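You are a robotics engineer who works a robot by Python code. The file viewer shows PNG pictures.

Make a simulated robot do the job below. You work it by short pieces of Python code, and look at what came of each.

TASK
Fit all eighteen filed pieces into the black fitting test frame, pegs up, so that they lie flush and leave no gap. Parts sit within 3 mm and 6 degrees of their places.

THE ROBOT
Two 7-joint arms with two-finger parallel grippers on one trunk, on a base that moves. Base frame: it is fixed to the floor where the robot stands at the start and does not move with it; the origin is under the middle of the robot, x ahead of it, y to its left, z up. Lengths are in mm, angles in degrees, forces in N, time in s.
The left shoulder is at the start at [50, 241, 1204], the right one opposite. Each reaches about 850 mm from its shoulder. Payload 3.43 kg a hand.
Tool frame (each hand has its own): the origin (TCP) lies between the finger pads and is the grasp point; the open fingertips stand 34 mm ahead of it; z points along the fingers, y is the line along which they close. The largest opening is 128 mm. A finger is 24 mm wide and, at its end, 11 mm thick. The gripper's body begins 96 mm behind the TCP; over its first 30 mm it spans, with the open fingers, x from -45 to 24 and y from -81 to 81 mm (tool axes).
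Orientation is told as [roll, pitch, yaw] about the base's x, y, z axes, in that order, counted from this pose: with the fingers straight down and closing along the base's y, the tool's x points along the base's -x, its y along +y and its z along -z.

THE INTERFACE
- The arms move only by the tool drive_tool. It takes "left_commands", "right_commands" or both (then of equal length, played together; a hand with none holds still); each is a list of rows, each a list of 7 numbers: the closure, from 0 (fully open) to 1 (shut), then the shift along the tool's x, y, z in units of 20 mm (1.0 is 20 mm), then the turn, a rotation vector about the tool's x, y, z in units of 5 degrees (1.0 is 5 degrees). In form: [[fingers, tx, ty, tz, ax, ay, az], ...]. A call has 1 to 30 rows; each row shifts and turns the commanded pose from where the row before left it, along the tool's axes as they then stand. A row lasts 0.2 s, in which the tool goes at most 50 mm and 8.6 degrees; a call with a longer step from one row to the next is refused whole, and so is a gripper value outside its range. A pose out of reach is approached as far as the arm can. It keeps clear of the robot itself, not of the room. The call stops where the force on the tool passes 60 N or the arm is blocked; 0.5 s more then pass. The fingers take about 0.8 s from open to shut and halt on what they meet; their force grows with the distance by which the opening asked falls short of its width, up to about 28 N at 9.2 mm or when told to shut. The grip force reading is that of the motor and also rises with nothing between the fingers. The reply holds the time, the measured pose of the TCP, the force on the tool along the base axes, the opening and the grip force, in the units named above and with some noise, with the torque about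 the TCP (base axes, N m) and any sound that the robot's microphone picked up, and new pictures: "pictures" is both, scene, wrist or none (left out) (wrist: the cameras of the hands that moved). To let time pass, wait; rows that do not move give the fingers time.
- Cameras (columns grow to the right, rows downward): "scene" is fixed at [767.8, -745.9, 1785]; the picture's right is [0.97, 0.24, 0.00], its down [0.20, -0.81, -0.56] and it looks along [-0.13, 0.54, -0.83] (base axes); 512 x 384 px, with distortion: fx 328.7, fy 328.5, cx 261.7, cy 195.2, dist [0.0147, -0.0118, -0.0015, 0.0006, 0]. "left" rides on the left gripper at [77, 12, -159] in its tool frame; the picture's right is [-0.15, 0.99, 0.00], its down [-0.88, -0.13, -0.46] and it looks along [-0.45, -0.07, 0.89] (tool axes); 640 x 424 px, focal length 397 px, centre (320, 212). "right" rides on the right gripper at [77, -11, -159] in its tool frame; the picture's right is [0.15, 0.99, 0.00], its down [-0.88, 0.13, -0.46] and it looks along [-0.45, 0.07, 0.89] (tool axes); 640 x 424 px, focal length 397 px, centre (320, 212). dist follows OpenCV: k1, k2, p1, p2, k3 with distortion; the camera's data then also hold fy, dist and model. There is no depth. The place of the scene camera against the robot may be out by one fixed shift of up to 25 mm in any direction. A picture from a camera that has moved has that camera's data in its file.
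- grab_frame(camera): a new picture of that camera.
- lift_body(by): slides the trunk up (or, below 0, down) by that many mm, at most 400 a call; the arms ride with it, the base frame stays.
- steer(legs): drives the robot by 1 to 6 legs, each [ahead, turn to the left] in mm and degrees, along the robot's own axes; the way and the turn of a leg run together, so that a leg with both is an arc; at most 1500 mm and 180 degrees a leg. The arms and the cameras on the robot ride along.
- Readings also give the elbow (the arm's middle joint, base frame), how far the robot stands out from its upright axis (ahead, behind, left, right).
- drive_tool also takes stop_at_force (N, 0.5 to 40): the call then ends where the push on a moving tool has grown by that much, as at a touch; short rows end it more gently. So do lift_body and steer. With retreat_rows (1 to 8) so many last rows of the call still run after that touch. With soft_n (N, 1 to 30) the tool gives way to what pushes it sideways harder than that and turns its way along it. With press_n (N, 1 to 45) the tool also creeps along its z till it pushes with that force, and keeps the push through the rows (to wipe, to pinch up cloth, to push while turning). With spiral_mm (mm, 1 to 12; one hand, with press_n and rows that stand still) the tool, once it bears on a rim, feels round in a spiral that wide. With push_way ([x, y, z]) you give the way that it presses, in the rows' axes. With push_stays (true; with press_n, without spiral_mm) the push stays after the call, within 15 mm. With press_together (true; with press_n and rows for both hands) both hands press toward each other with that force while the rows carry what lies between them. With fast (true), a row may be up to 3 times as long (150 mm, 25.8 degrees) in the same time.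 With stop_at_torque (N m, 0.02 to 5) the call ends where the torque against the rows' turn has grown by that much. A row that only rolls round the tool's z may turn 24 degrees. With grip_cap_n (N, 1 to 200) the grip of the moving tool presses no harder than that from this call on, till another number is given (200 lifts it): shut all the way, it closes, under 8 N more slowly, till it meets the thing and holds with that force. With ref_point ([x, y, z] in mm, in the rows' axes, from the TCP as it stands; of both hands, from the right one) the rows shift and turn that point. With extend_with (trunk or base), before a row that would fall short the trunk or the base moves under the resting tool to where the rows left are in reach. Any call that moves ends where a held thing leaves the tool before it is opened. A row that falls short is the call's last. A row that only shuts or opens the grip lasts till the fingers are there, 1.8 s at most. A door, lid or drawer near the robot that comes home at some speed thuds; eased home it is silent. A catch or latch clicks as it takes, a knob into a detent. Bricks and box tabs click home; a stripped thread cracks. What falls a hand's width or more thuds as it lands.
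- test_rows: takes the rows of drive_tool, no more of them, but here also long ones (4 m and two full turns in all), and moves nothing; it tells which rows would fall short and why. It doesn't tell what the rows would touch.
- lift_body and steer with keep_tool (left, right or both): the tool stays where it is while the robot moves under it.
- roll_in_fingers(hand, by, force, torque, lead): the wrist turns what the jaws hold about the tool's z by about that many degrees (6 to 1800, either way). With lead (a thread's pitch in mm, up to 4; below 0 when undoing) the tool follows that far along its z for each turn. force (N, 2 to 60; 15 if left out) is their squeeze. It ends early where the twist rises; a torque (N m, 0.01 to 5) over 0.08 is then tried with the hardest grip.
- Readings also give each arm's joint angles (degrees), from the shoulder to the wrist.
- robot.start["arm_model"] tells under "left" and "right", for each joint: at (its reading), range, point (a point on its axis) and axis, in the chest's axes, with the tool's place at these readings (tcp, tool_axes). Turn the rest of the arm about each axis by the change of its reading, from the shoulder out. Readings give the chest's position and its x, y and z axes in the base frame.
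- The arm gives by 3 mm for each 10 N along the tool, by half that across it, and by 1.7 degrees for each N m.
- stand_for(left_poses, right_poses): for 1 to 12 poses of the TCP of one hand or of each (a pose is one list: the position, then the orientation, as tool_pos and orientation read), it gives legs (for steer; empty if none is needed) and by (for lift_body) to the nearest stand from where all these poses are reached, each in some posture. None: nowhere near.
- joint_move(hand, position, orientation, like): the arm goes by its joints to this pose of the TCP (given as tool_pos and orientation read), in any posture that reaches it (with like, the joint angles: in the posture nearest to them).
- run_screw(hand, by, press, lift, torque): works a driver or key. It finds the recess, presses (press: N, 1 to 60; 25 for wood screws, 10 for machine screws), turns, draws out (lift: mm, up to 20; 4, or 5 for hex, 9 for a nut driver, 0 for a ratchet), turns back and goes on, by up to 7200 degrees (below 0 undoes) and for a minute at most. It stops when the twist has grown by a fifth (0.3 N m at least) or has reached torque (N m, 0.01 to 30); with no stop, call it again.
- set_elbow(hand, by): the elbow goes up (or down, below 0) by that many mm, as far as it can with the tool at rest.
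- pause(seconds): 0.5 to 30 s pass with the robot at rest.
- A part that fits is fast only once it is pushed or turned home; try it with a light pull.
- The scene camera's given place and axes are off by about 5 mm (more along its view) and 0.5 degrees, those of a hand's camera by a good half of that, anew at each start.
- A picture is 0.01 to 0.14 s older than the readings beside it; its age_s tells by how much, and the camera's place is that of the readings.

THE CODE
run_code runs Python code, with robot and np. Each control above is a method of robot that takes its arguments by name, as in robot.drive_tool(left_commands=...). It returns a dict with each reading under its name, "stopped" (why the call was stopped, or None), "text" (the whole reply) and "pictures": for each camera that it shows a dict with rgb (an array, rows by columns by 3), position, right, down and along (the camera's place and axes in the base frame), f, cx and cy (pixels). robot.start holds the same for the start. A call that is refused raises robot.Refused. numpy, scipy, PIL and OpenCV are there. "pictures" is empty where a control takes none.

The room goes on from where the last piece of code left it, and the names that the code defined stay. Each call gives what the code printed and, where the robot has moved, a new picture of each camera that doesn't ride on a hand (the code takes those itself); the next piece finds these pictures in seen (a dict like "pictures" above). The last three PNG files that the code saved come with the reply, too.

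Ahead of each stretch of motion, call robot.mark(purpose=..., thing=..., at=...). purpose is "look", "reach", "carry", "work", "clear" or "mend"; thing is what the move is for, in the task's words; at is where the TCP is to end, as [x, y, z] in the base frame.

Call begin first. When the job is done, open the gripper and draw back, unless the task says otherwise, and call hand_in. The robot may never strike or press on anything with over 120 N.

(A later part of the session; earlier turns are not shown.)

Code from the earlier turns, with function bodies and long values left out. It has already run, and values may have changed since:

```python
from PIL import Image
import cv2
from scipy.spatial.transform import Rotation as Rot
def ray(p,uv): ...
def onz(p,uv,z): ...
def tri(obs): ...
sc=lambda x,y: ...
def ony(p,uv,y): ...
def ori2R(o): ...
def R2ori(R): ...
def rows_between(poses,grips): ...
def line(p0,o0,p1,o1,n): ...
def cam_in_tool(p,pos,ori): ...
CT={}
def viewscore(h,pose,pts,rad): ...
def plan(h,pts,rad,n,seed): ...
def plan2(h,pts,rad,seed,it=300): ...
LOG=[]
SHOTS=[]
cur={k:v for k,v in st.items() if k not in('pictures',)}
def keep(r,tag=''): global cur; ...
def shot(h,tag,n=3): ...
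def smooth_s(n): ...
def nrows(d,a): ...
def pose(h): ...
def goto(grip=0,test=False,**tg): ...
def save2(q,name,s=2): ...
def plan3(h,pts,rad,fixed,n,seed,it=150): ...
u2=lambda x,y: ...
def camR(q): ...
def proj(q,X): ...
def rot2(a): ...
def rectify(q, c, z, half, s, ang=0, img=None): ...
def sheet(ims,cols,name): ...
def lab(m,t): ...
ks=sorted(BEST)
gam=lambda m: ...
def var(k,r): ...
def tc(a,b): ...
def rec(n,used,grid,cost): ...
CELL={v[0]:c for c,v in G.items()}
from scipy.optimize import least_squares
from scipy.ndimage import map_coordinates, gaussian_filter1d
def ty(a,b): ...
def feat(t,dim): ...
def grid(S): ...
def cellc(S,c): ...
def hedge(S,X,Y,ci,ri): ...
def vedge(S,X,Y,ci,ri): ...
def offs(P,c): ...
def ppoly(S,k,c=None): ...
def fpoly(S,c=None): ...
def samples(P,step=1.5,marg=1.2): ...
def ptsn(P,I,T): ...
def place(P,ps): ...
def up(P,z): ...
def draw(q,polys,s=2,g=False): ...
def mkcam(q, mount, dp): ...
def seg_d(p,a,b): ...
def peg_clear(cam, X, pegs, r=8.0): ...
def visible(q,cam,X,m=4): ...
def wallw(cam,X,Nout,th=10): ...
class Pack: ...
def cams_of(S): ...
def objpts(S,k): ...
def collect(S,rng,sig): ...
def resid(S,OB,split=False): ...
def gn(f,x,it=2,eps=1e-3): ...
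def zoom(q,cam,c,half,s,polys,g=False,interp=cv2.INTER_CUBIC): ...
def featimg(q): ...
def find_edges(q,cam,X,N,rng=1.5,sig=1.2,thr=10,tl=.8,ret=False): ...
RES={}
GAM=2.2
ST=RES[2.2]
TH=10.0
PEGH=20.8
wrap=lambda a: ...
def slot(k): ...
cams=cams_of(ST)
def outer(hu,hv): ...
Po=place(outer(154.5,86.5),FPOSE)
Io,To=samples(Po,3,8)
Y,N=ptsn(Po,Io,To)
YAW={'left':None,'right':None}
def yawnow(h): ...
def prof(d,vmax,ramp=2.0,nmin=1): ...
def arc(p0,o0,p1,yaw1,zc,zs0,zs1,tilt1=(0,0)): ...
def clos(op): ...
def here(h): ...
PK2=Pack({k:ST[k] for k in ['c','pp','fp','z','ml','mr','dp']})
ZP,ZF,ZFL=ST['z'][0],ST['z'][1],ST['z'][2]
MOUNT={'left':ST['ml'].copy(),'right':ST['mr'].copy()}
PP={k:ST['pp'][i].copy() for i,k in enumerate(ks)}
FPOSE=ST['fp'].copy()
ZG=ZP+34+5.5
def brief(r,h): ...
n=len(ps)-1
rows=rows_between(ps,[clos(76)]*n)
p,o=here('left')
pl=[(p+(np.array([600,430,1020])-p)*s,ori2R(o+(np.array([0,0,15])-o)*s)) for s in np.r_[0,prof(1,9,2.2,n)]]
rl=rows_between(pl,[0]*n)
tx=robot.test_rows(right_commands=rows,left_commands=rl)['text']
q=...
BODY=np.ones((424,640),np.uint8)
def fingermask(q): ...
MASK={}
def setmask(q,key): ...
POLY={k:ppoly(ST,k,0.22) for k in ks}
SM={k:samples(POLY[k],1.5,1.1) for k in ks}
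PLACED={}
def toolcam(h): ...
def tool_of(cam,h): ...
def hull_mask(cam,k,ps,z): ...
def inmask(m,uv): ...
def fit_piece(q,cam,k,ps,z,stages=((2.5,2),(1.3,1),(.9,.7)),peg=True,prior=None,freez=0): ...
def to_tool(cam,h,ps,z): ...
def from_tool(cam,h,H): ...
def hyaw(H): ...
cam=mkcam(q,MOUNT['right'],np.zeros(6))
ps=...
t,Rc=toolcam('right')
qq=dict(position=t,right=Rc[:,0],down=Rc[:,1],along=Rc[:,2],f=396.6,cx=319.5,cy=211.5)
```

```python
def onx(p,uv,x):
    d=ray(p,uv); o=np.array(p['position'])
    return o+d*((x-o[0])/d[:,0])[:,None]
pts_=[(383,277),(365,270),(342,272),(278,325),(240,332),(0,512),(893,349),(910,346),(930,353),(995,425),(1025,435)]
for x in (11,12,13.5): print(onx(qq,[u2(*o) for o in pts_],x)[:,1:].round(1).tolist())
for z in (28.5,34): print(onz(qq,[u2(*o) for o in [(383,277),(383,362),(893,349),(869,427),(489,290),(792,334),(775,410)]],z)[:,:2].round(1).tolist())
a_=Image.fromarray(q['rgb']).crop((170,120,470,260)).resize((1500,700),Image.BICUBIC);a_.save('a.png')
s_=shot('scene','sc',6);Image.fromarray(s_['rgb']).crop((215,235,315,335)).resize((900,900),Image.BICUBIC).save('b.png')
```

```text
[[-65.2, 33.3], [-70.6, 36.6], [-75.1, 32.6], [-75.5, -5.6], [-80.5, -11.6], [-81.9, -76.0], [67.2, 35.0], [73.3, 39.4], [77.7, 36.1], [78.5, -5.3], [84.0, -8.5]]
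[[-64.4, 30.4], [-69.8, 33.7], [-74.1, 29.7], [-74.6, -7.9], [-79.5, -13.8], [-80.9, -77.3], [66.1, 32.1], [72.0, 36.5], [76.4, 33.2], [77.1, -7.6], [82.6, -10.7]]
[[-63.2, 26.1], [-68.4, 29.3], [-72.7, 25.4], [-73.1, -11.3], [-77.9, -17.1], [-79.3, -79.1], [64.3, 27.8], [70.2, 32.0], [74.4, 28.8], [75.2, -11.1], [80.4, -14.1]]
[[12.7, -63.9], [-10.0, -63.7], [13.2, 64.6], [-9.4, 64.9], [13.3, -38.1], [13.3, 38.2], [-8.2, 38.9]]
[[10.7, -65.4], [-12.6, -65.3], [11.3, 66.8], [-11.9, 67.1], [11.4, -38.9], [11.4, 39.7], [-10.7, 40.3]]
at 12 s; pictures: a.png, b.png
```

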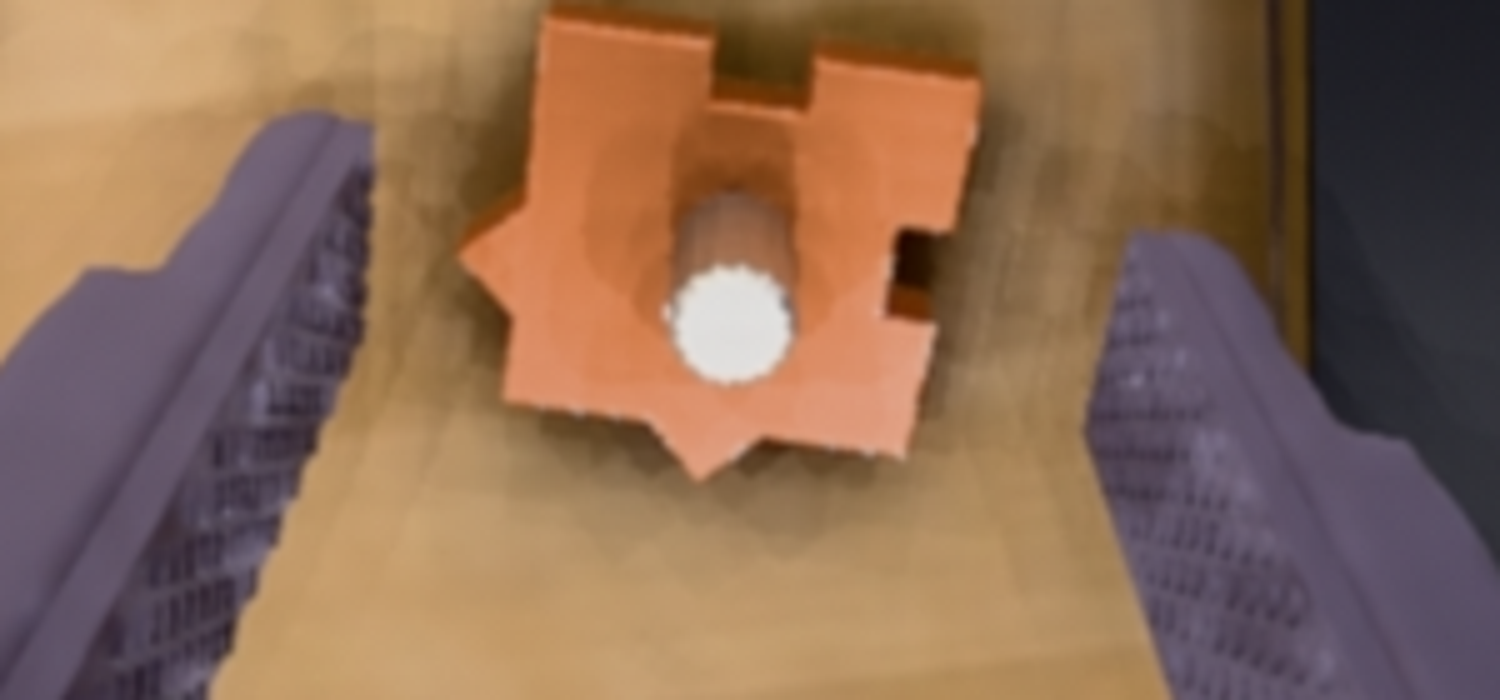

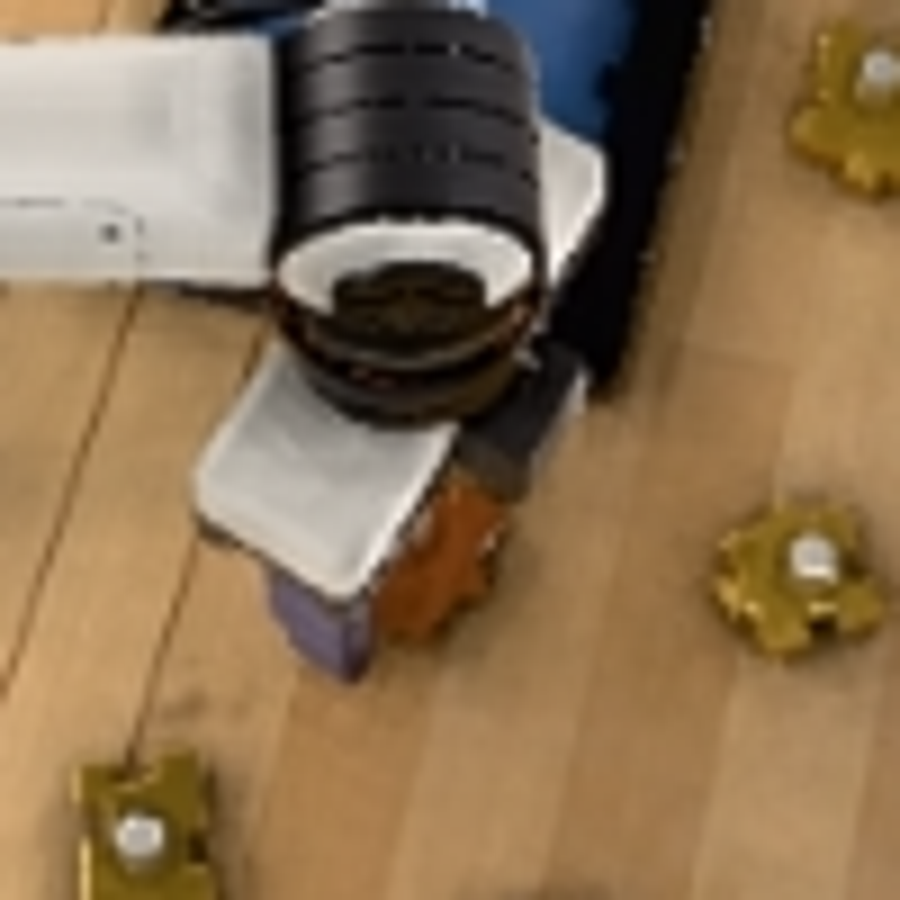

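```python
ZH=37.4;ZG=ZP+ZH
ps,inf=fit_piece(q,cam,'O',PP['O'],ZP);Hpre=to_tool(cam,'right',ps,ZP);pspre=ps;qpre=q
d=Hpre[0]-[0,0,ZH]
r=keep(robot.drive_tool(right_commands=[[clos(45),*(d/20),0,0,0],[1,0,0,0,0,0,0],[1,0,0,0,0,0,0]]));brief(r,'right')
q=shot('right','postO');setmask(q,'shut');cam=mkcam(q,MOUNT['right'],np.zeros(6))
ps,inf=fit_piece(q,cam,'O',pspre,ZP);H=to_tool(cam,'right',ps,ZP);print(ps,{k:v for k,v in inf.items() if k!='uv'},H[0],hyaw(H),tool_of(cam,'right')[0])
m=zoom(q,cam,[*ps[:2],ZP],80,6,[up(place(POLY['O'],ps),ZP)]);Image.fromarray(m).save('a.png')
m=q['rgb'].copy();m[q['free']==0]//=2;Image.fromarray(m).resize((1280,848)).save('b.png')
```

```text
t 13.3 stop None [678.1, -473.7, 929.6] [-0.1, 0.0, -17.8] F [0.1, -0.2, 0.3] T [0.05, -0.03, 0.01] open 12.3 28.1 J [77.9, 77.2, -84.0, 93.6, -93.2, 84.3, -145.6]
[ 678.14 -472.99 -107.66] {'n': 77, 'mad': 0.08168383410506887, 'sd': array([0.04, 0.05, 0.12]), 'dz': np.float64(3.875449141256984e-06)} [-0.02  0.44 37.24] -90.18783865884578 [ 678.02 -473.4   929.1 ]
at 13 s; pictures: scene, a.png, b.png
```

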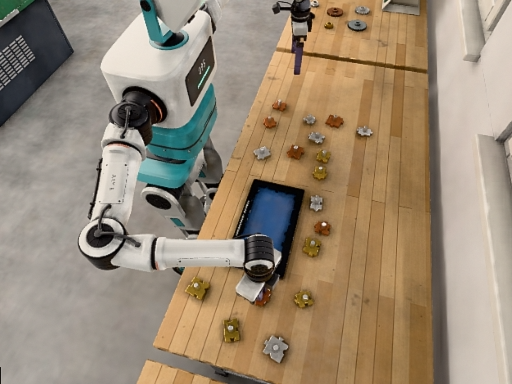

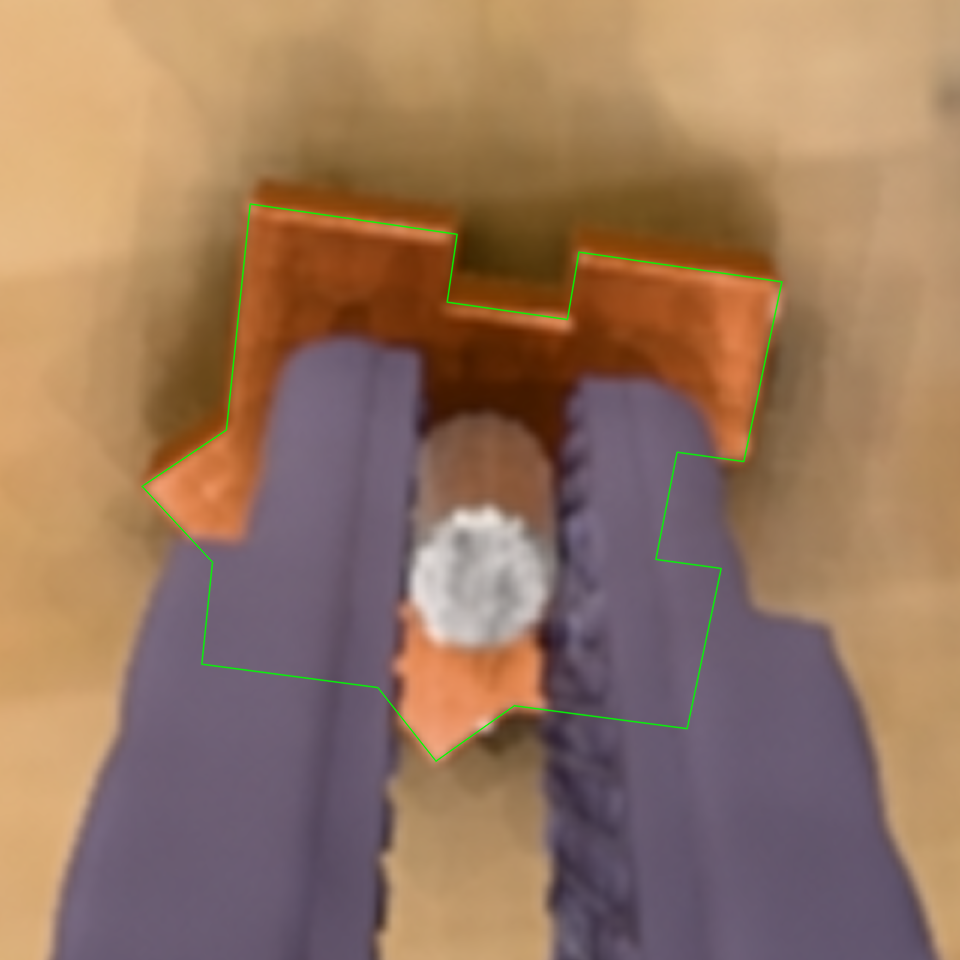

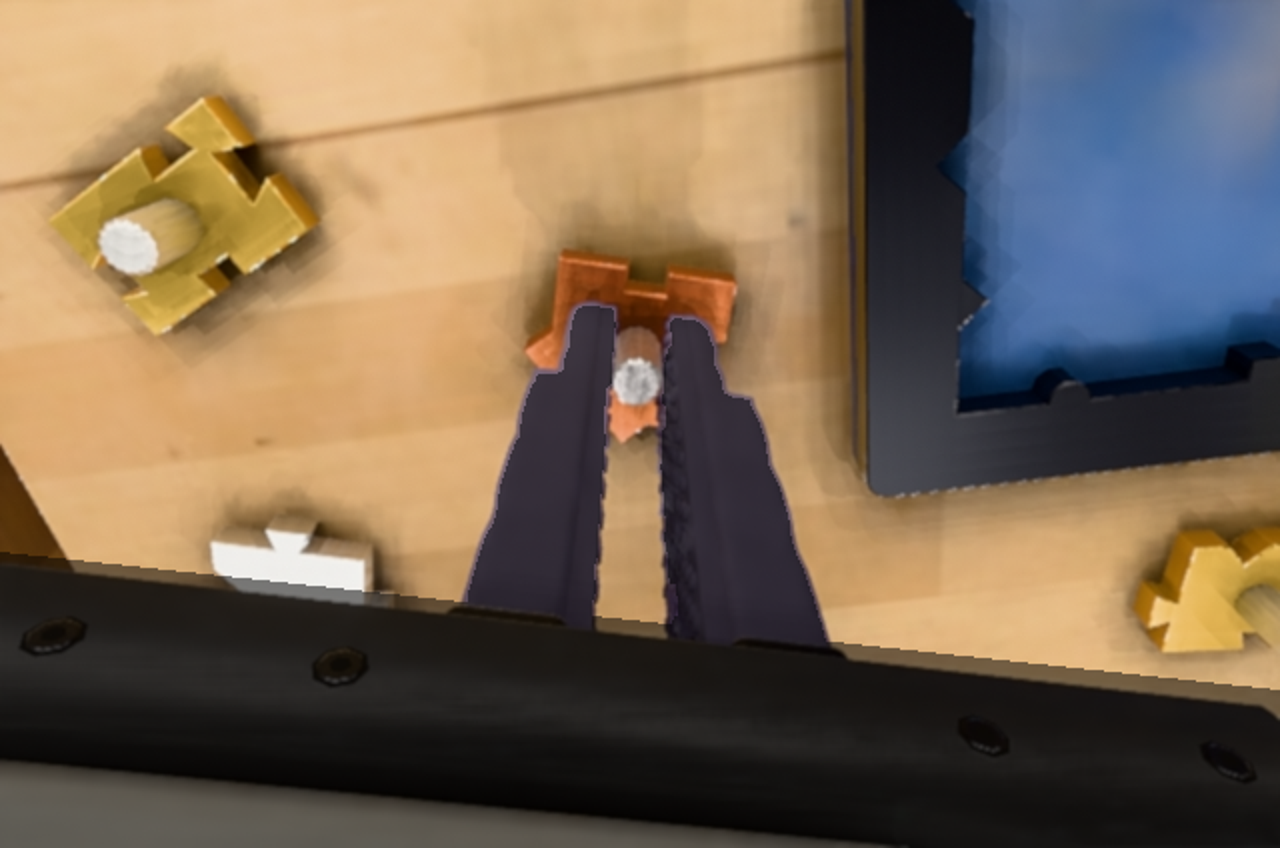

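```python
def fit_scene(q,held=None,H=None,stages=((3,2.5),(1.5,1.2),(.9,.7)),psig=(.25,.25,.35),dp0=None,update=False):
    h=q['hand'];names=list(PLACED);dp=np.zeros(6) if dp0 is None else dp0.copy()
    pp={k:PLACED[k].copy() for k in names};base=mkcam(q,MOUNT[h],np.zeros(6));Rb=camR(base)
    def C(dp):
        R=Rot.from_rotvec(dp[3:],degrees=True).as_matrix()@Rb
        return dict(base,position=base['position']+dp[:3],right=R[:,0],down=R[:,1],along=R[:,2])
    for si,(rng,sig) in enumerate(stages):
        cam=C(dp);pegs=[(*pp[k][:2],ZF,ZF+PEGH) for k in names]
        hm=np.zeros((424,640),np.uint8)
        if held: hp_,hz=from_tool(cam,h,H);hm=hull_mask(cam,held,hp_,hz)
        pm=np.zeros((424,640),np.uint8)
        for k in names: cv2.fillPoly(pm,[np.round(proj(cam,up(place(POLY[k],pp[k]),ZF))).astype(np.int32)],1)
        pmd=cv2.dilate(pm,np.ones((7,7)))
        E=[]
        for k,z in [('frame',ZF),('frame',ZFL),('outer',ZF)]+[(k,ZF) for k in names]:
            Y,N=ptsn(place(POLY[k],pp.get(k,FPOSE)),*SM[k]);X=up(Y,z);uv=proj(cam,X)
            ok=visible(q,cam,X,4)&~inmask(hm,uv)&peg_clear(cam,X,pegs,7.8)
            ww=wallw(cam,X,-N if k=='frame' else N);wt=1.
            if k=='outer': ok&=ww<-2;wt=.6
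            elif k=='frame':
                ok&=~inmask(pmd,uv)
                ok&=(ww>2.2) if z==ZFL else ((ww<.2)|(ww>2.0))
            else:
                o_=up(Y+N*1.5,z);nb=inmask(pm,proj(cam,o_))|np.array([cv2.pointPolygonTest(place(POLY['frame'],FPOSE).astype(np.float32),(float(a),float(b)),False)<0 for a,b in o_[:,:2]])
                other=inmask(pm,proj(cam,o_))
                ok&=~other&(nb|(ww<.3)|(ww>1.8))
            idx=np.where(ok)[0]
            if len(idx)<4: continue
            d,g,o=find_edges(q,cam,X[idx],N[idx],rng,sig,thr=7);idx=idx[o]
            if len(idx)<4: continue
            E.append((k,z,idx,proj(cam,X[idx]+up(N[idx]*d[o,None],0)),wt*np.minimum(g[o]/30,1)**.5*np.minimum(220/np.linalg.norm(X[idx]-cam['position'],axis=1),1)))
        act=[k for k in names if any(e[0]==k for e in E)] if si>0 else []
        def f(v,split=False):
            c=C(v[:6]);P={**pp,**{k:v[6+3*i:9+3*i] for i,k in enumerate(act)}};R=[]
            for k,z,idx,uv,w in E:
                Y,N=ptsn(place(POLY[k],P.get(k,FPOSE)),SM[k][0][idx],SM[k][1][idx]);R.append(((onz(c,uv,z)[:,:2]-Y)*N).sum(1)*(1 if split else w))
            if split: return R
            R=np.concatenate(R)/.15;R=np.sign(R)*np.sqrt(2*(np.sqrt(1+R*R)-1))*.5
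            return np.concatenate([R,v[:6]/[2,2,.6,.1,.1,.3]]+[(P[k]-PLACED[k])/psig for k in act])
        s=least_squares(f,np.concatenate([dp]+[pp[k] for k in act]),diff_step=None,method='lm');dp=s.x[:6]
        for i,k in enumerate(act): pp[k]=s.x[6+3*i:9+3*i]
    info={(e[0],round(e[1])):(len(r),round(float(np.median(r)),2),round(float(np.median(np.abs(r))),2)) for e,r in zip(E,f(s.x,True))}
    return C(dp),dp,pp,info,E
def rel(k,ps):
    s=slot(k);return np.r_[(ps[:2]-s[:2])@rot2(FPOSE[2]),wrap(ps[2]-s[2])]     # in frame axes (u right, v away)
def tool_for(h,H,ps,z,tilt_R=None):
    # level tool pose that puts the held piece at ps, z
    Rp=ori2R([0,0,0])@H[1];y0=np.degrees(np.arctan2(Rp[1,0],Rp[0,0]));yaw=ps[2]-y0
    return np.r_[ps[:2],z]-ori2R([0,0,yaw])@H[0],yaw
def carry(h,k,H,gap=2.5,turn=None,tgt=None):
    p,o=here(h);T,yaw=tool_for(h,H,slot(k) if tgt is None else tgt,ZF+TH+gap)
    yaw=o[2]+wrap(yaw-o[2])
    if turn is not None: yaw=o[2]+turn+wrap(yaw-o[2]-turn)
    ps,a=arc(p,o,T,yaw,990,963,976);rows=rows_between(ps,[1]*(len(ps)-1))
    tx=robot.test_rows(**{h+'_commands':rows})['text']
    if 'short' in tx: print(tx);return None
    robot.mark(purpose='carry',thing='filed piece',at=[float(T[0]),float(T[1]),float(ZF+H[0][2])])
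    r=keep(robot.drive_tool(**{h+'_commands':rows}));YAW[h]=yaw;brief(r,h);print('aim',T,round(yaw,2));return r
def view(q,cam,pp,held=None,hp=None,hz=None,name='a.png',c=None,half=110,s=5):
    polys=[up(place(POLY['frame'],FPOSE),ZF),up(place(POLY['outer'],FPOSE),ZF)]+[up(place(POLY[k],v),ZF) for k,v in pp.items()]
    if held: polys.append(up(place(POLY[held],hp),hz))
    c=[*hp[:2],ZF] if c is None else c
    Image.fromarray(np.hstack([zoom(q,cam,c,half,s*.7,polys,g=True),zoom(q,cam,c,half,s*.7,[],g=False)])).save(name)
def measure(h,k,H,tag,show=True):
    q=shot(h,tag+k,4);setmask(q,'shut');cam,dp,pp,info,E=fit_scene(q,k,H)
    p0,z=from_tool(cam,h,H);p1,inf=fit_piece(q,cam,k,p0,z,stages=((1.3,1),(.9,.7)))
    print('dp',dp,'| z over rim %.2f'%(z-TH-ZF),'| held by grip',rel(k,p0),'by view',rel(k,p1),'n',inf['n'],'mad %.2f'%inf['mad'],'tilt',R2ori(tool_of(cam,h)[1])[:2]);print(info)
    if show: view(q,cam,pp,k,p1,z)
    return dict(q=q,cam=cam,pp=pp,p0=p0,p1=p1,z=z,dp=dp)
HO=H
r=carry('right','O',H,3.0)
m1=measure('right','O',H,'hov')
Image.fromarray(draw({**m1['q'],**m1['cam']},[up(place(POLY['frame'],FPOSE),ZF),up(place(POLY['frame'],FPOSE),ZFL),up(place(POLY['outer'],FPOSE),ZF)],g=True)).save('b.png')
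```

```text
t 15.4 stop stopped in row 9 (right hand): the held thing left the tool; the commanded pose is now the measured one [621.2, -389.7, 988.4] [0.0, 0.1, -6.0] F [-0.3, 1.1, -0.8] T [-0.01, 0.0, 0.01] open 0.0 20.4 J [81.5, 81.4, -76.9, 116.5, -89.0, 95.0, -138.9]
['stopped in row 9 (right hand): the held thing left the tool; the commanded pose is now the measured one']
aim [ 602.52 -365.85  949.76] -1.52
dp [ 0.64  0.02  0.5  -0.1  -0.07 -0.07] | z over rim 42.00 | held by grip [23.2  19.5  -4.59] by view [22.9  20.52 -7.69] n 15 mad 0.19 tilt [-0.11  0.07]
{('frame', 900): (213, 0.08, 0.28), ('frame', 890): (91, -0.04, 0.11), ('outer', 900): (46, -0.36, 0.38)}
at 15 s; pictures: scene, a.png, b.png
```

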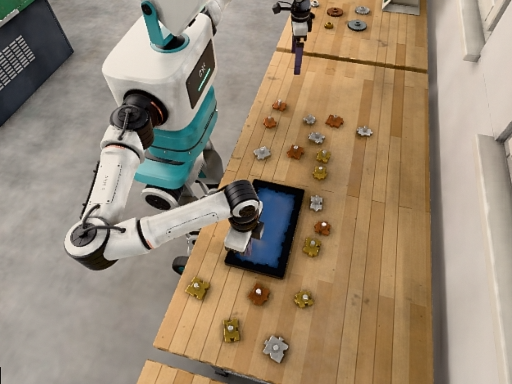

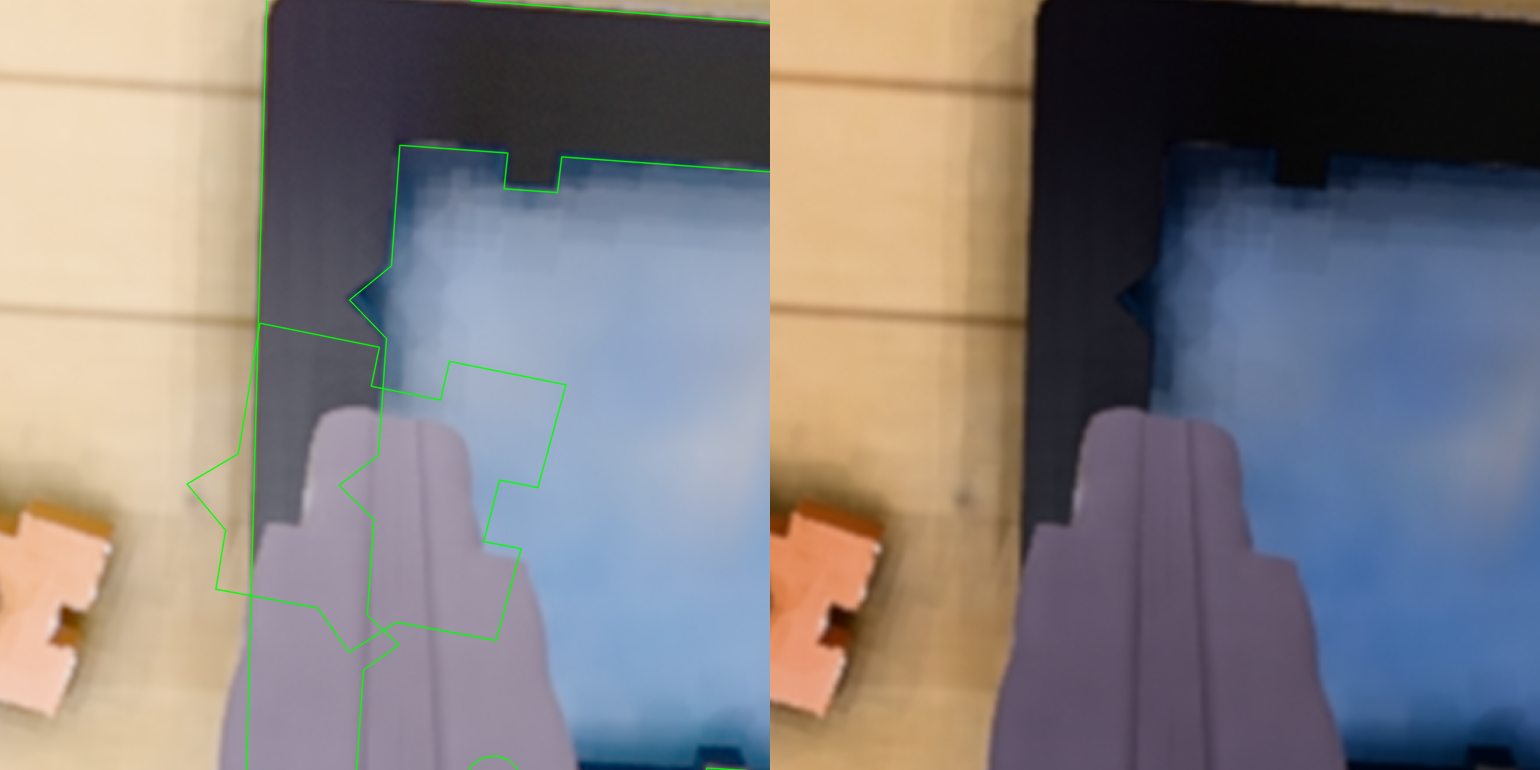

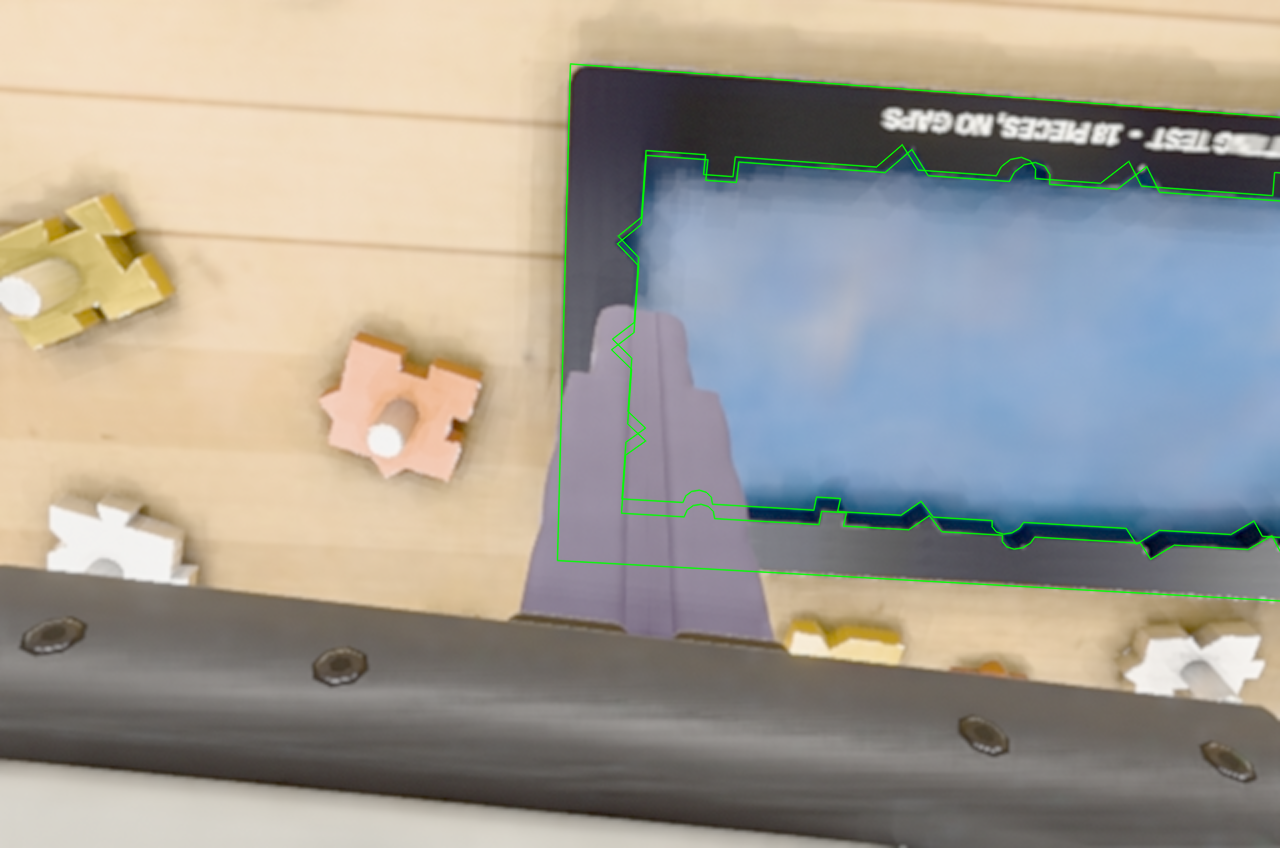

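```python
q=m1['q'];cam=m1['cam']
g0=onz(cam,u2(386,441),ZP+PEGH)[0];print(g0)
best=None
for a in (-112,-108,-104,-100,-96):
    ps,inf=fit_piece(q,cam,'O',[g0[0],g0[1],a],ZP,freez=3);print(ps,inf['n'],inf['mad'],inf['dz'])
print(LOG[-1]['text'])
pz,a=arc([678.1,-473.7,929.6],[-0.1,0,-17.8],[602.52,-365.85,949.76],-1.52,990,963,976);print(np.array([x[0] for x in pz]))
sheet([zoom(SHOTS[-3],mkcam(SHOTS[-3],MOUNT['right'],np.zeros(6)),[678,-473,ZP+8],30,12,[]),zoom(q,cam,[*ps[:2],ZP+8],30,12,[])],2,'a.png');print([s['tag'] for s in SHOTS[-5:]])
i=7;sheet([zoom(SHOTS[i],cams[i],[*PP[k][:2],ZP+8],40,9,[]) for i,k in [(6,'D'),(6,'J')]],2,'b.png')
```

```text
[ 674.3  -471.64  912.66]
[ 674.07 -471.62 -108.09] 103 0.07407249325983159 0.28556023818961945
[ 674.06 -471.62 -108.09] 103 0.07495867870001177 0.2998862663452932
[ 674.06 -471.61 -108.08] 103 0.07790130691473 0.3066180391627867
[ 674.09 -471.63 -108.08] 103 0.08265419533408278 0.2515672402394001
[ 670.42 -468.27  -98.43] 43 0.21999157816506973 6.552010410020757
t: 15.4
left_tool_pos: [600.4, 429.6, 1021.7]
left_orientation: [0.3, 0.1, 14.9]
left_wrist_force: [-0.4, -0.8, -0.4]
left_ft_torque: [0.0, 0.03, -0.04]
left_opening: 127.9
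left_gripper_force: 0.0
left_joint angles: [107.6, 87.8, -97.8, 115.7, -85.3, 98.8, -137.0]
left_elbow: [328.5, 549.4, 1213.5]
right_tool_pos: [621.2, -389.7, 988.4]
right_orientation: [0.0, 0.1, -6.0]
right_wrist_force: [-0.3, 1.1, -0.8]
right_ft_torque: [-0.01, 0.0, 0.01]
right_opening: 0.0
right_gripper_force: 20.4
right_joint angles: [81.5, 81.4, -76.9, 116.5, -89.0, 95.0, -138.9]
right_elbow: [365.9, -543.3, 1198.1]
right joints allow a turn about the tool's z of: [310.0, -30.0]
trunk travel left (down, up): [-376.0, 25.0]
robot x, y, heading: [249.5, -1.2, 0.0]
stands out: [420.0, 280.0, 610.0, 608.0]
chest position: [249.7, 0.2, 1204.0]
chest axes: [[1.0, 0.0014, -0.0003], [-0.0014, 1.0, 0.0003], [0.0003, -0.0003, 1.0]]
stopped in row 9 (right hand): the held thing left the tool; the commanded pose is now the measured one
[[ 678.1  -473.7   929.6 ]
 [ 678.1  -473.7   937.9 ]
 [ 678.1  -473.7   961.31]
 [ 678.1  -473.7   983.21]
 [ 673.15 -466.64  990.  ]
 [ 659.21 -446.74  990.  ]
 [ 639.41 -418.49  990.  ]
 [ 619.62 -390.24  990.  ]
 [ 606.57 -371.63  990.  ]
 [ 602.52 -365.85  984.47]
 [ 602.52 -365.85  968.87]
 [ 602.52 -365.85  954.29]
 [ 602.52 -365.85  949.76]]
Traceback (most recent call last):
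  File "code30", line 9, in <module>
    sheet([zoom(SHOTS[-3],mkcam(SHOTS[-3],MOUNT['right'],np.zeros(6)),[678,-473,ZP+8],30,12,[]),zoom(q,cam,[*ps[:2],ZP+8],30,12,[])],2,'a.png');print([s['tag'] for s in SHOTS[-5:]])
                          ~~~~~^^^^^^^^^^^^^^^^^^^^^^^^^^^^^^^^^^^^^^
  File "code21", line 12, in mkcam
    h=q['hand'];Rt=ori2R(q['ori'])
                         ~^^^^^^^
KeyError: 'ori'
at 15 s; pictures: none, as the robot has not moved
```

```python
PP['O']=np.array([674.07,-471.62,-108.09])
def reach(h,k,yaw,op=76,zh=None,op0=None,purpose='reach',other=None,test=False):
    p,o=here(h);T=np.r_[PP[k][:2],ZP+(ZH if zh is None else zh)]
    ps,a=arc(p,o,T,yaw,985,961,957);n=len(ps)-1
    g=[clos(op)]*n
    if op0 is not None:
        g=[clos(op0) if ps[i][0][2]<966 and i<a+1 else clos(op) for i in range(n)]
    rows=rows_between(ps,g);cmd={h+'_commands':rows}
    if other is not None: cmd.update(other(n))
    tx=robot.test_rows(**cmd)['text']
    if 'short' in tx or test: print(n,tx);return None
    robot.mark(purpose=purpose,thing='filed piece',at=[float(v) for v in T])
    r=keep(robot.drive_tool(**cmd));YAW[h]=yaw;brief(r,h);return r
YAW['right']=-6
r=reach('right','O',-18,op=26,zh=41,purpose='mend')
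q=shot('right','preO2');setmask(q,26);cam=mkcam(q,MOUNT['right'],np.zeros(6))
ps,inf=fit_piece(q,cam,'O',PP['O'],ZP);Hpre=to_tool(cam,'right',ps,ZP);print(ps,inf['n'],inf['mad'],Hpre[0],hyaw(Hpre))
Image.fromarray(zoom(q,cam,[*ps[:2],ZP],80,6,[up(place(POLY['O'],ps),ZP)])).save('a.png')
```

```text
t 17.1 stop None [674.1, -472.1, 932.4] [-0.7, 0.0, -18.1] F [-0.2, -0.4, 0.9] T [-0.02, 0.02, -0.01] open 25.8 0.1 J [75.1, 77.9, -78.7, 95.4, -93.9, 87.3, -144.6]
[ 673.23 -471.21 -108.25] 74 0.09981108451679885 [ 0.75  0.72 40.89] -89.79374418088186
at 17 s; pictures: scene, a.png
```

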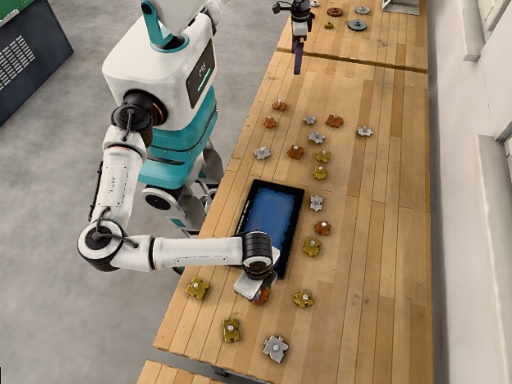

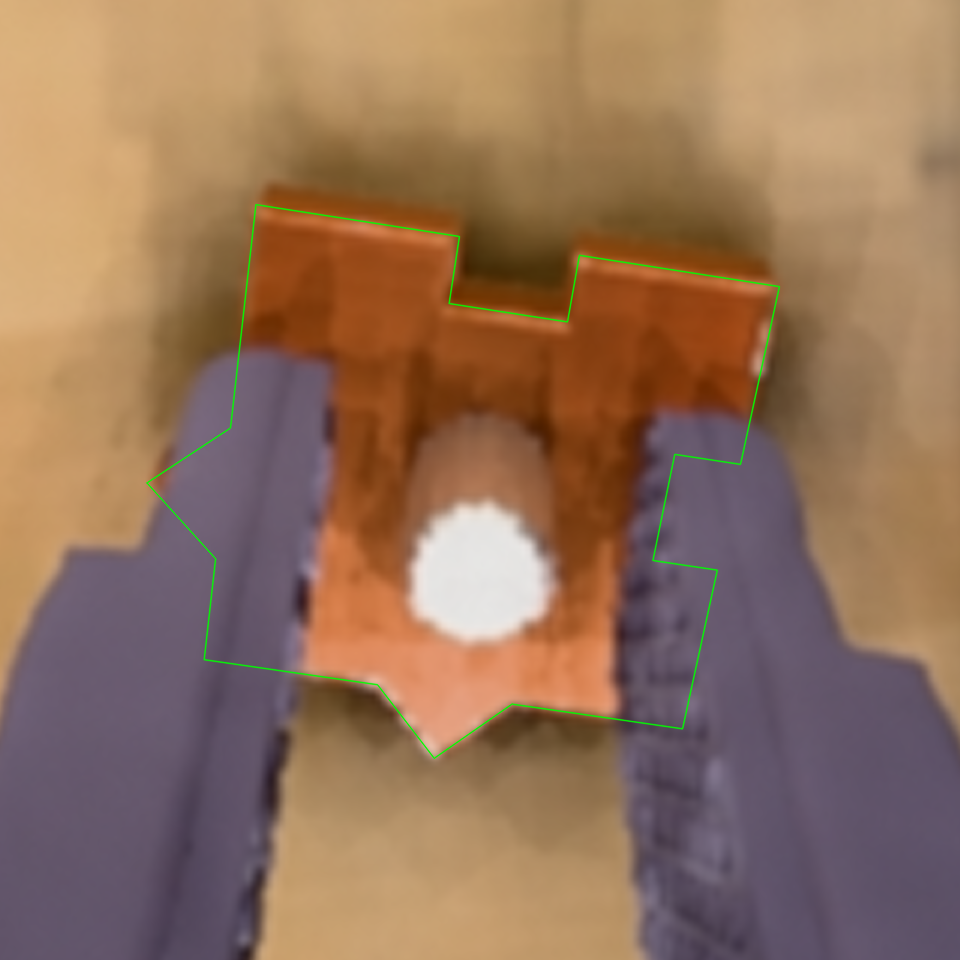

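```python
YC={'right':0.44,'left':0.0}
def fine(p,R,p1,R1,g,fr=(1,)):
    dR=Rot.from_matrix(R1@R.T).as_rotvec()
    poses=[(p,R)]+[(p+(p1-p)*s,Rot.from_rotvec(dR*s).as_matrix()@R) for s in fr]
    return rows_between(poses,[g]*len(fr))
p,R=tool_of(cam,'right');print(R2ori(R))
R1=ori2R([0,0,R2ori(R)[2]]);p1=np.r_[ps[:2],ZP]-R1@[0,YC['right'],38.5]
rows=fine(p,R,p1,R1,clos(26))+[[clos(26),0,0,.8/20,0,0,0]]*14
r=keep(robot.drive_tool(right_commands=rows,stop_at_force=2.5));brief(r,'right')
q=shot('right','touchO');setmask(q,26);cam=mkcam(q,MOUNT['right'],np.zeros(6))
ps,inf=fit_piece(q,cam,'O',ps,ZP);Hpre=to_tool(cam,'right',ps,ZP);print(ps,inf['n'],inf['mad'],Hpre[0],hyaw(Hpre))
Image.fromarray(zoom(q,cam,[*ps[:2],ZP],80,6,[up(place(POLY['O'],ps),ZP)])).save('a.png')
```

```text
[ -0.58  -0.04 -18.05]
t 20.4 stop stopped in row 14 (right hand): the force on the tool changed by as much as was asked; the commanded pose now lies on the row's line, as far along as the tool got [673.9, -470.7, 924.7] [0.1, -0.3, -18.0] F [0.2, 0.2, 0.9] T [0.0, 0.02, -0.02] open 25.8 0.1 J [73.8, 78.2, -79.0, 95.4, -93.8, 85.2, -144.9]
["stopped in row 14 (right hand): the force on the tool changed by as much as was asked; the commanded pose now lies on the row's line, as far along as the tool got"]
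[ 673.76 -471.12 -107.91] 67 0.07049256514968162 [-0.28 -0.07 32.09] -90.14729368437554
at 20 s; pictures: scene, a.png
```

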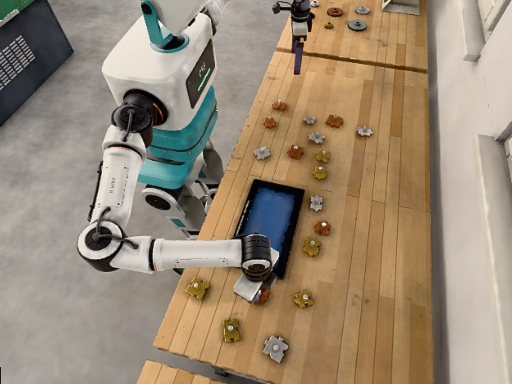

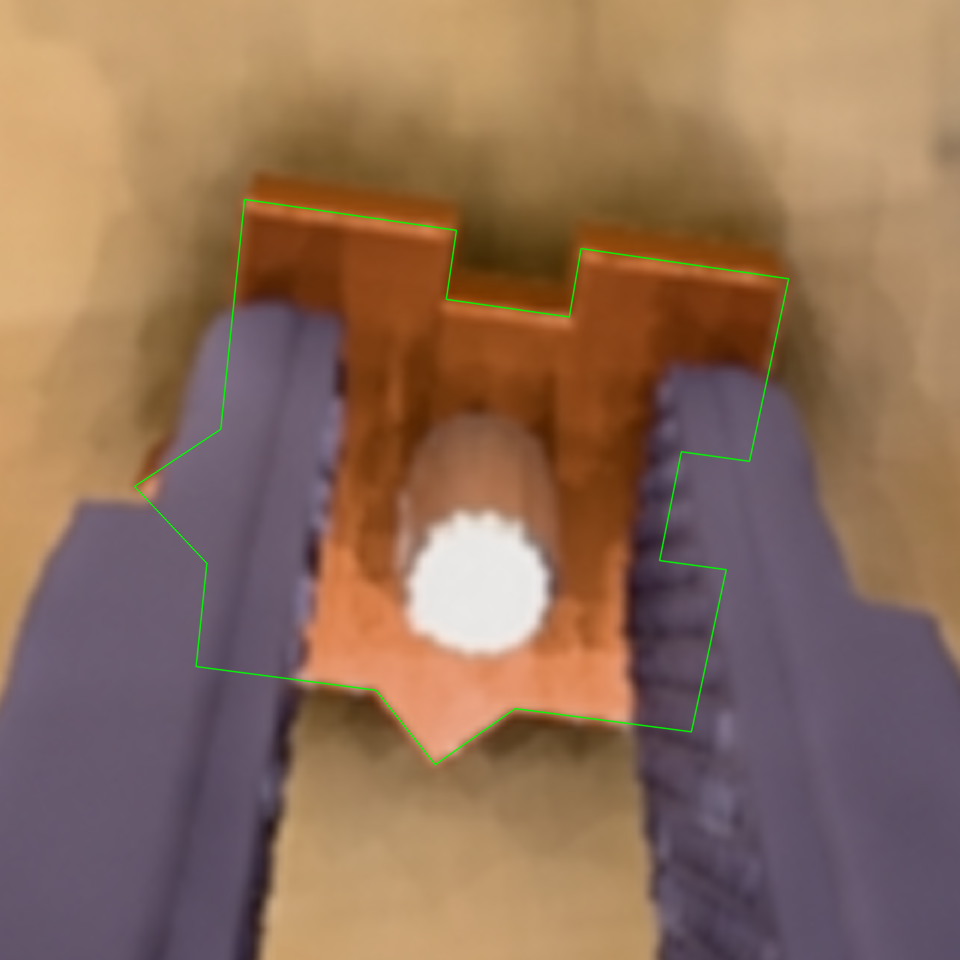

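```python
ZH=33.5
p,R=tool_of(cam,'right');print(R2ori(R))
R1=ori2R([0,0,R2ori(R)[2]]);p1=np.r_[ps[:2],ZP]-R1@[0,YC['right'],ZH]
rows=fine(p,R,p1,R1,clos(26))+[[1,0,0,0,0,0,0]]*2
r=keep(robot.drive_tool(right_commands=rows));brief(r,'right')
q=shot('right','postO2');setmask(q,'shut');cam=mkcam(q,MOUNT['right'],np.zeros(6))
ps,inf=fit_piece(q,cam,'O',ps,ZP);H=to_tool(cam,'right',ps,ZP);print(ps,inf['n'],inf['mad'],H[0],hyaw(H));qpost=q
robot.mark(purpose='carry',thing='filed piece',at=[602.5,-365.8,ZF+ZH])
r=keep(robot.drive_tool(right_commands=[[1,0,0,-d/20,0,0,0] for d in (2,5,7,4)]));brief(r,'right')
q2=shot('right','liftO');setmask(q2,'shut');cam2=mkcam(q2,MOUNT['right'],np.zeros(6))
p0,z=from_tool(cam2,'right',H);p1,inf=fit_piece(q2,cam2,'O',p0,z);H2=to_tool(cam2,'right',p1,z);print(inf['n'],inf['mad'],H2[0],hyaw(H2))
sheet([zoom(q,cam,[*ps[:2],ZP],70,5,[up(place(POLY['O'],ps),ZP)]),zoom(q2,cam2,[*p0[:2],z],70,5,[up(place(POLY['O'],p0),z)])],2,'a.png')
```

```text
[  0.11  -0.25 -18.06]
t 21.5 stop None [675.4, -470.2, 925.3] [-0.1, 0.1, -18.0] F [-0.7, 0.4, -0.3] T [0.07, -0.01, 0.01] open 12.4 28.2 J [74.0, 77.8, -78.9, 95.0, -93.7, 85.8, -145.0]
[ 674.82 -470.58 -107.94] 75 0.08841149320915548 [-0.13  0.39 32.62] -90.05725283578496
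t 22.6 stop None [672.9, -471.5, 941.5] [-0.2, 0.1, -18.0] F [-0.9, 0.1, -1.9] T [0.01, -0.01, 0.0] open 12.4 27.9 J [75.5, 78.1, -77.6, 95.3, -93.2, 88.7, -145.0]
73 0.1813979320231069 [-1.    0.21 32.62] -89.4332904440733
at 23 s; pictures: scene, a.png
```

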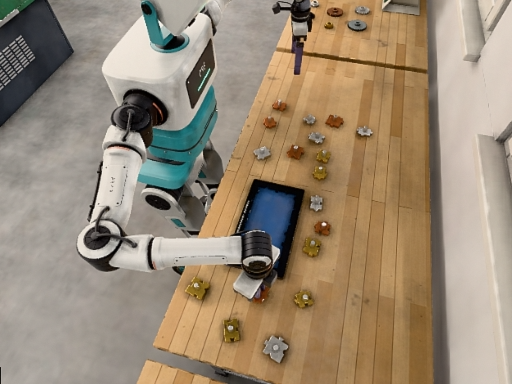

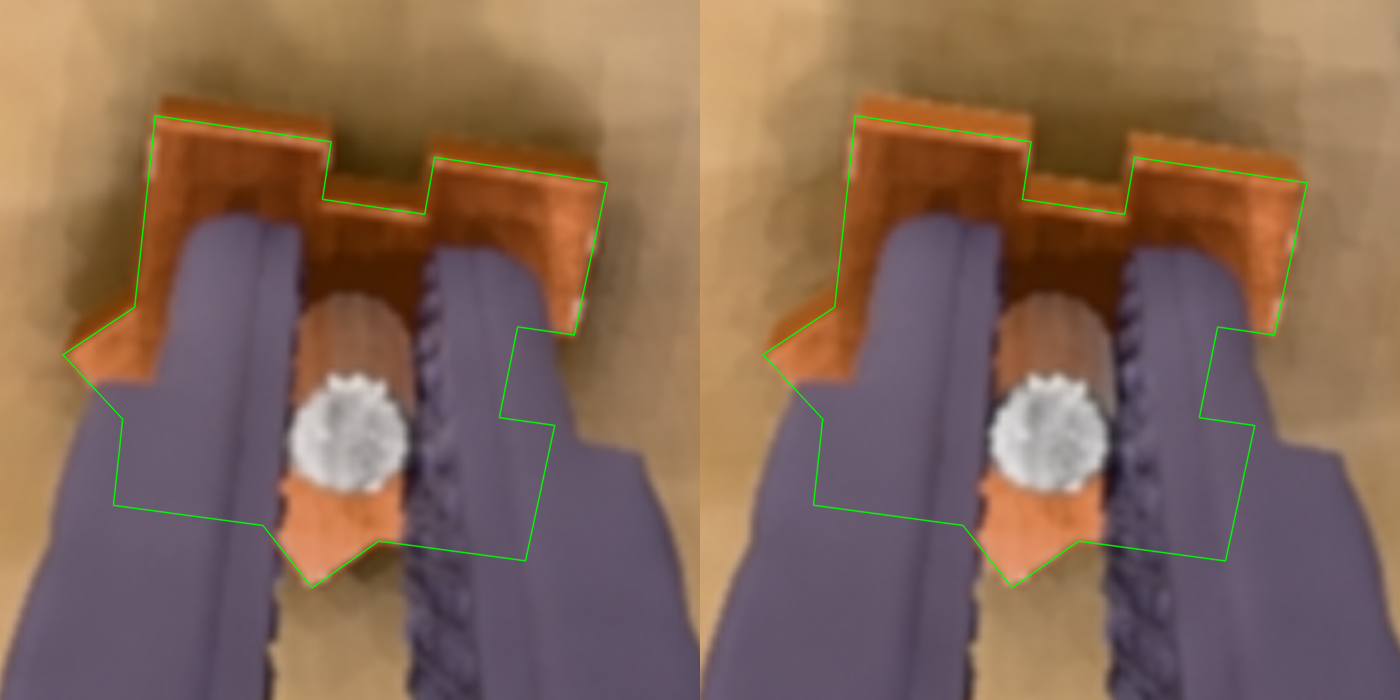

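```python
print(tool_of(cam,'right')[0],tool_of(cam2,'right')[0])
def shiftH(H,zn,h):
    # same picture, other height: slide along the line of sight
    t=toolcam(h)[0];return (t+(H[0]-t)*(zn-t[2])/(H[0][2]-t[2]),H[1])
H=shiftH(H,33.0,'right');print(H[0])
def slipcheck(qa,qb,h,k,H):
    t,Rc=toolcam(h);cq=dict(position=t,right=Rc[:,0],down=Rc[:,1],along=Rc[:,2],f=396.6,cx=319.5,cy=211.5)
    out=[]
    c=H[0]+H[1]@[0,0,PEGH];u=proj(cq,c)
    for q_ in (qa,qb): out.append(pegfit(q_,cq,c))
    return out
def pegfit(q,cam,c,r0=6.1):
    # centre of the peg's bright top; c in the camera's reference frame, whose z is along the peg
    c=np.array(c,float);th=np.radians(np.arange(0,360,7.5));N=np.c_[np.cos(th),np.sin(th)];ts=np.arange(-2,2.01,.1);r=r0
    wh=featimg(q).min(2)**(1/GAM)
    for it in range(3):
        W=c+up(N[:,None,:]*(r+ts)[None,:,None],0);uv=proj(cam,W).astype(np.float32)
        g=-gaussian_filter1d(cv2.remap(wh,uv[...,0],uv[...,1],cv2.INTER_CUBIC),2,axis=1,order=1)
        j=(g*np.exp(-.5*(ts/1.5)**2)).argmax(1);d=r+ts[j]
        s=least_squares(lambda v:N@v[:2]+v[2]-d,[0,0,r],loss='soft_l1',f_scale=.1);c[:2]+=s.x[:2];r=s.x[2]
    return np.r_[c[:2],r]
print(slipcheck(qpost,q2,'right','O',H))
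def measure(h,k,H,tag,show=True):
    q=shot(h,tag+k,4);setmask(q,'shut');cam,dp,pp,info,E=fit_scene(q,k,H)
    p0,z=from_tool(cam,h,H);a,b=slipcheck(qpost,q,h,k,H)
    print('dp',dp,'| z over rim %.2f'%(z-TH-ZF),'| held',rel(k,p0),'peg moved',b-a,'tool',tool_of(cam,h)[0],R2ori(tool_of(cam,h)[1]));print(info)
    if show: view(q,cam,pp,k,p0,z)
    return dict(q=q,cam=cam,pp=pp,p0=p0,z=z,dp=dp,E=E)
r=carry('right','O',H,3.0)
m1=measure('right','O',H,'hov')
Image.fromarray(draw({**m1['q'],**m1['cam']},[up(place(POLY['frame'],FPOSE),ZF),up(place(POLY['frame'],FPOSE),ZFL),up(place(POLY['outer'],FPOSE),ZF)],g=True)).save('b.png')
```

```text
[ 674.66 -470.91  924.48] [ 672.85 -471.23  942.12]
[-0.28  0.42 33.  ]
[array([-0.73,  0.39,  5.73]), array([-0.7 ,  0.43,  5.7 ])]
t 25.1 stop None [604.4, -367.3, 947.8] [0.6, 0.2, -1.4] F [0.9, 0.1, -1.6] T [-0.01, 0.0, -0.02] open 12.4 27.9 J [72.6, 82.1, -75.5, 122.1, -92.9, 88.8, -138.7]
aim [ 602.26 -365.82  945.53] -1.39
dp [-0.71  1.14  0.11 -0.04 -0.01 -0.22] | z over rim 5.80 | held [-0.    0.49 -0.32] peg moved [ 0.1   0.04 -0.07] tool [ 602.87 -366.11  948.32] [ 0.48  0.24 -1.7 ]
{('frame', 900): (86, 0.0, 0.13), ('frame', 890): (91, 0.01, 0.09)}
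at 25 s; pictures: scene, a.png, b.png
```

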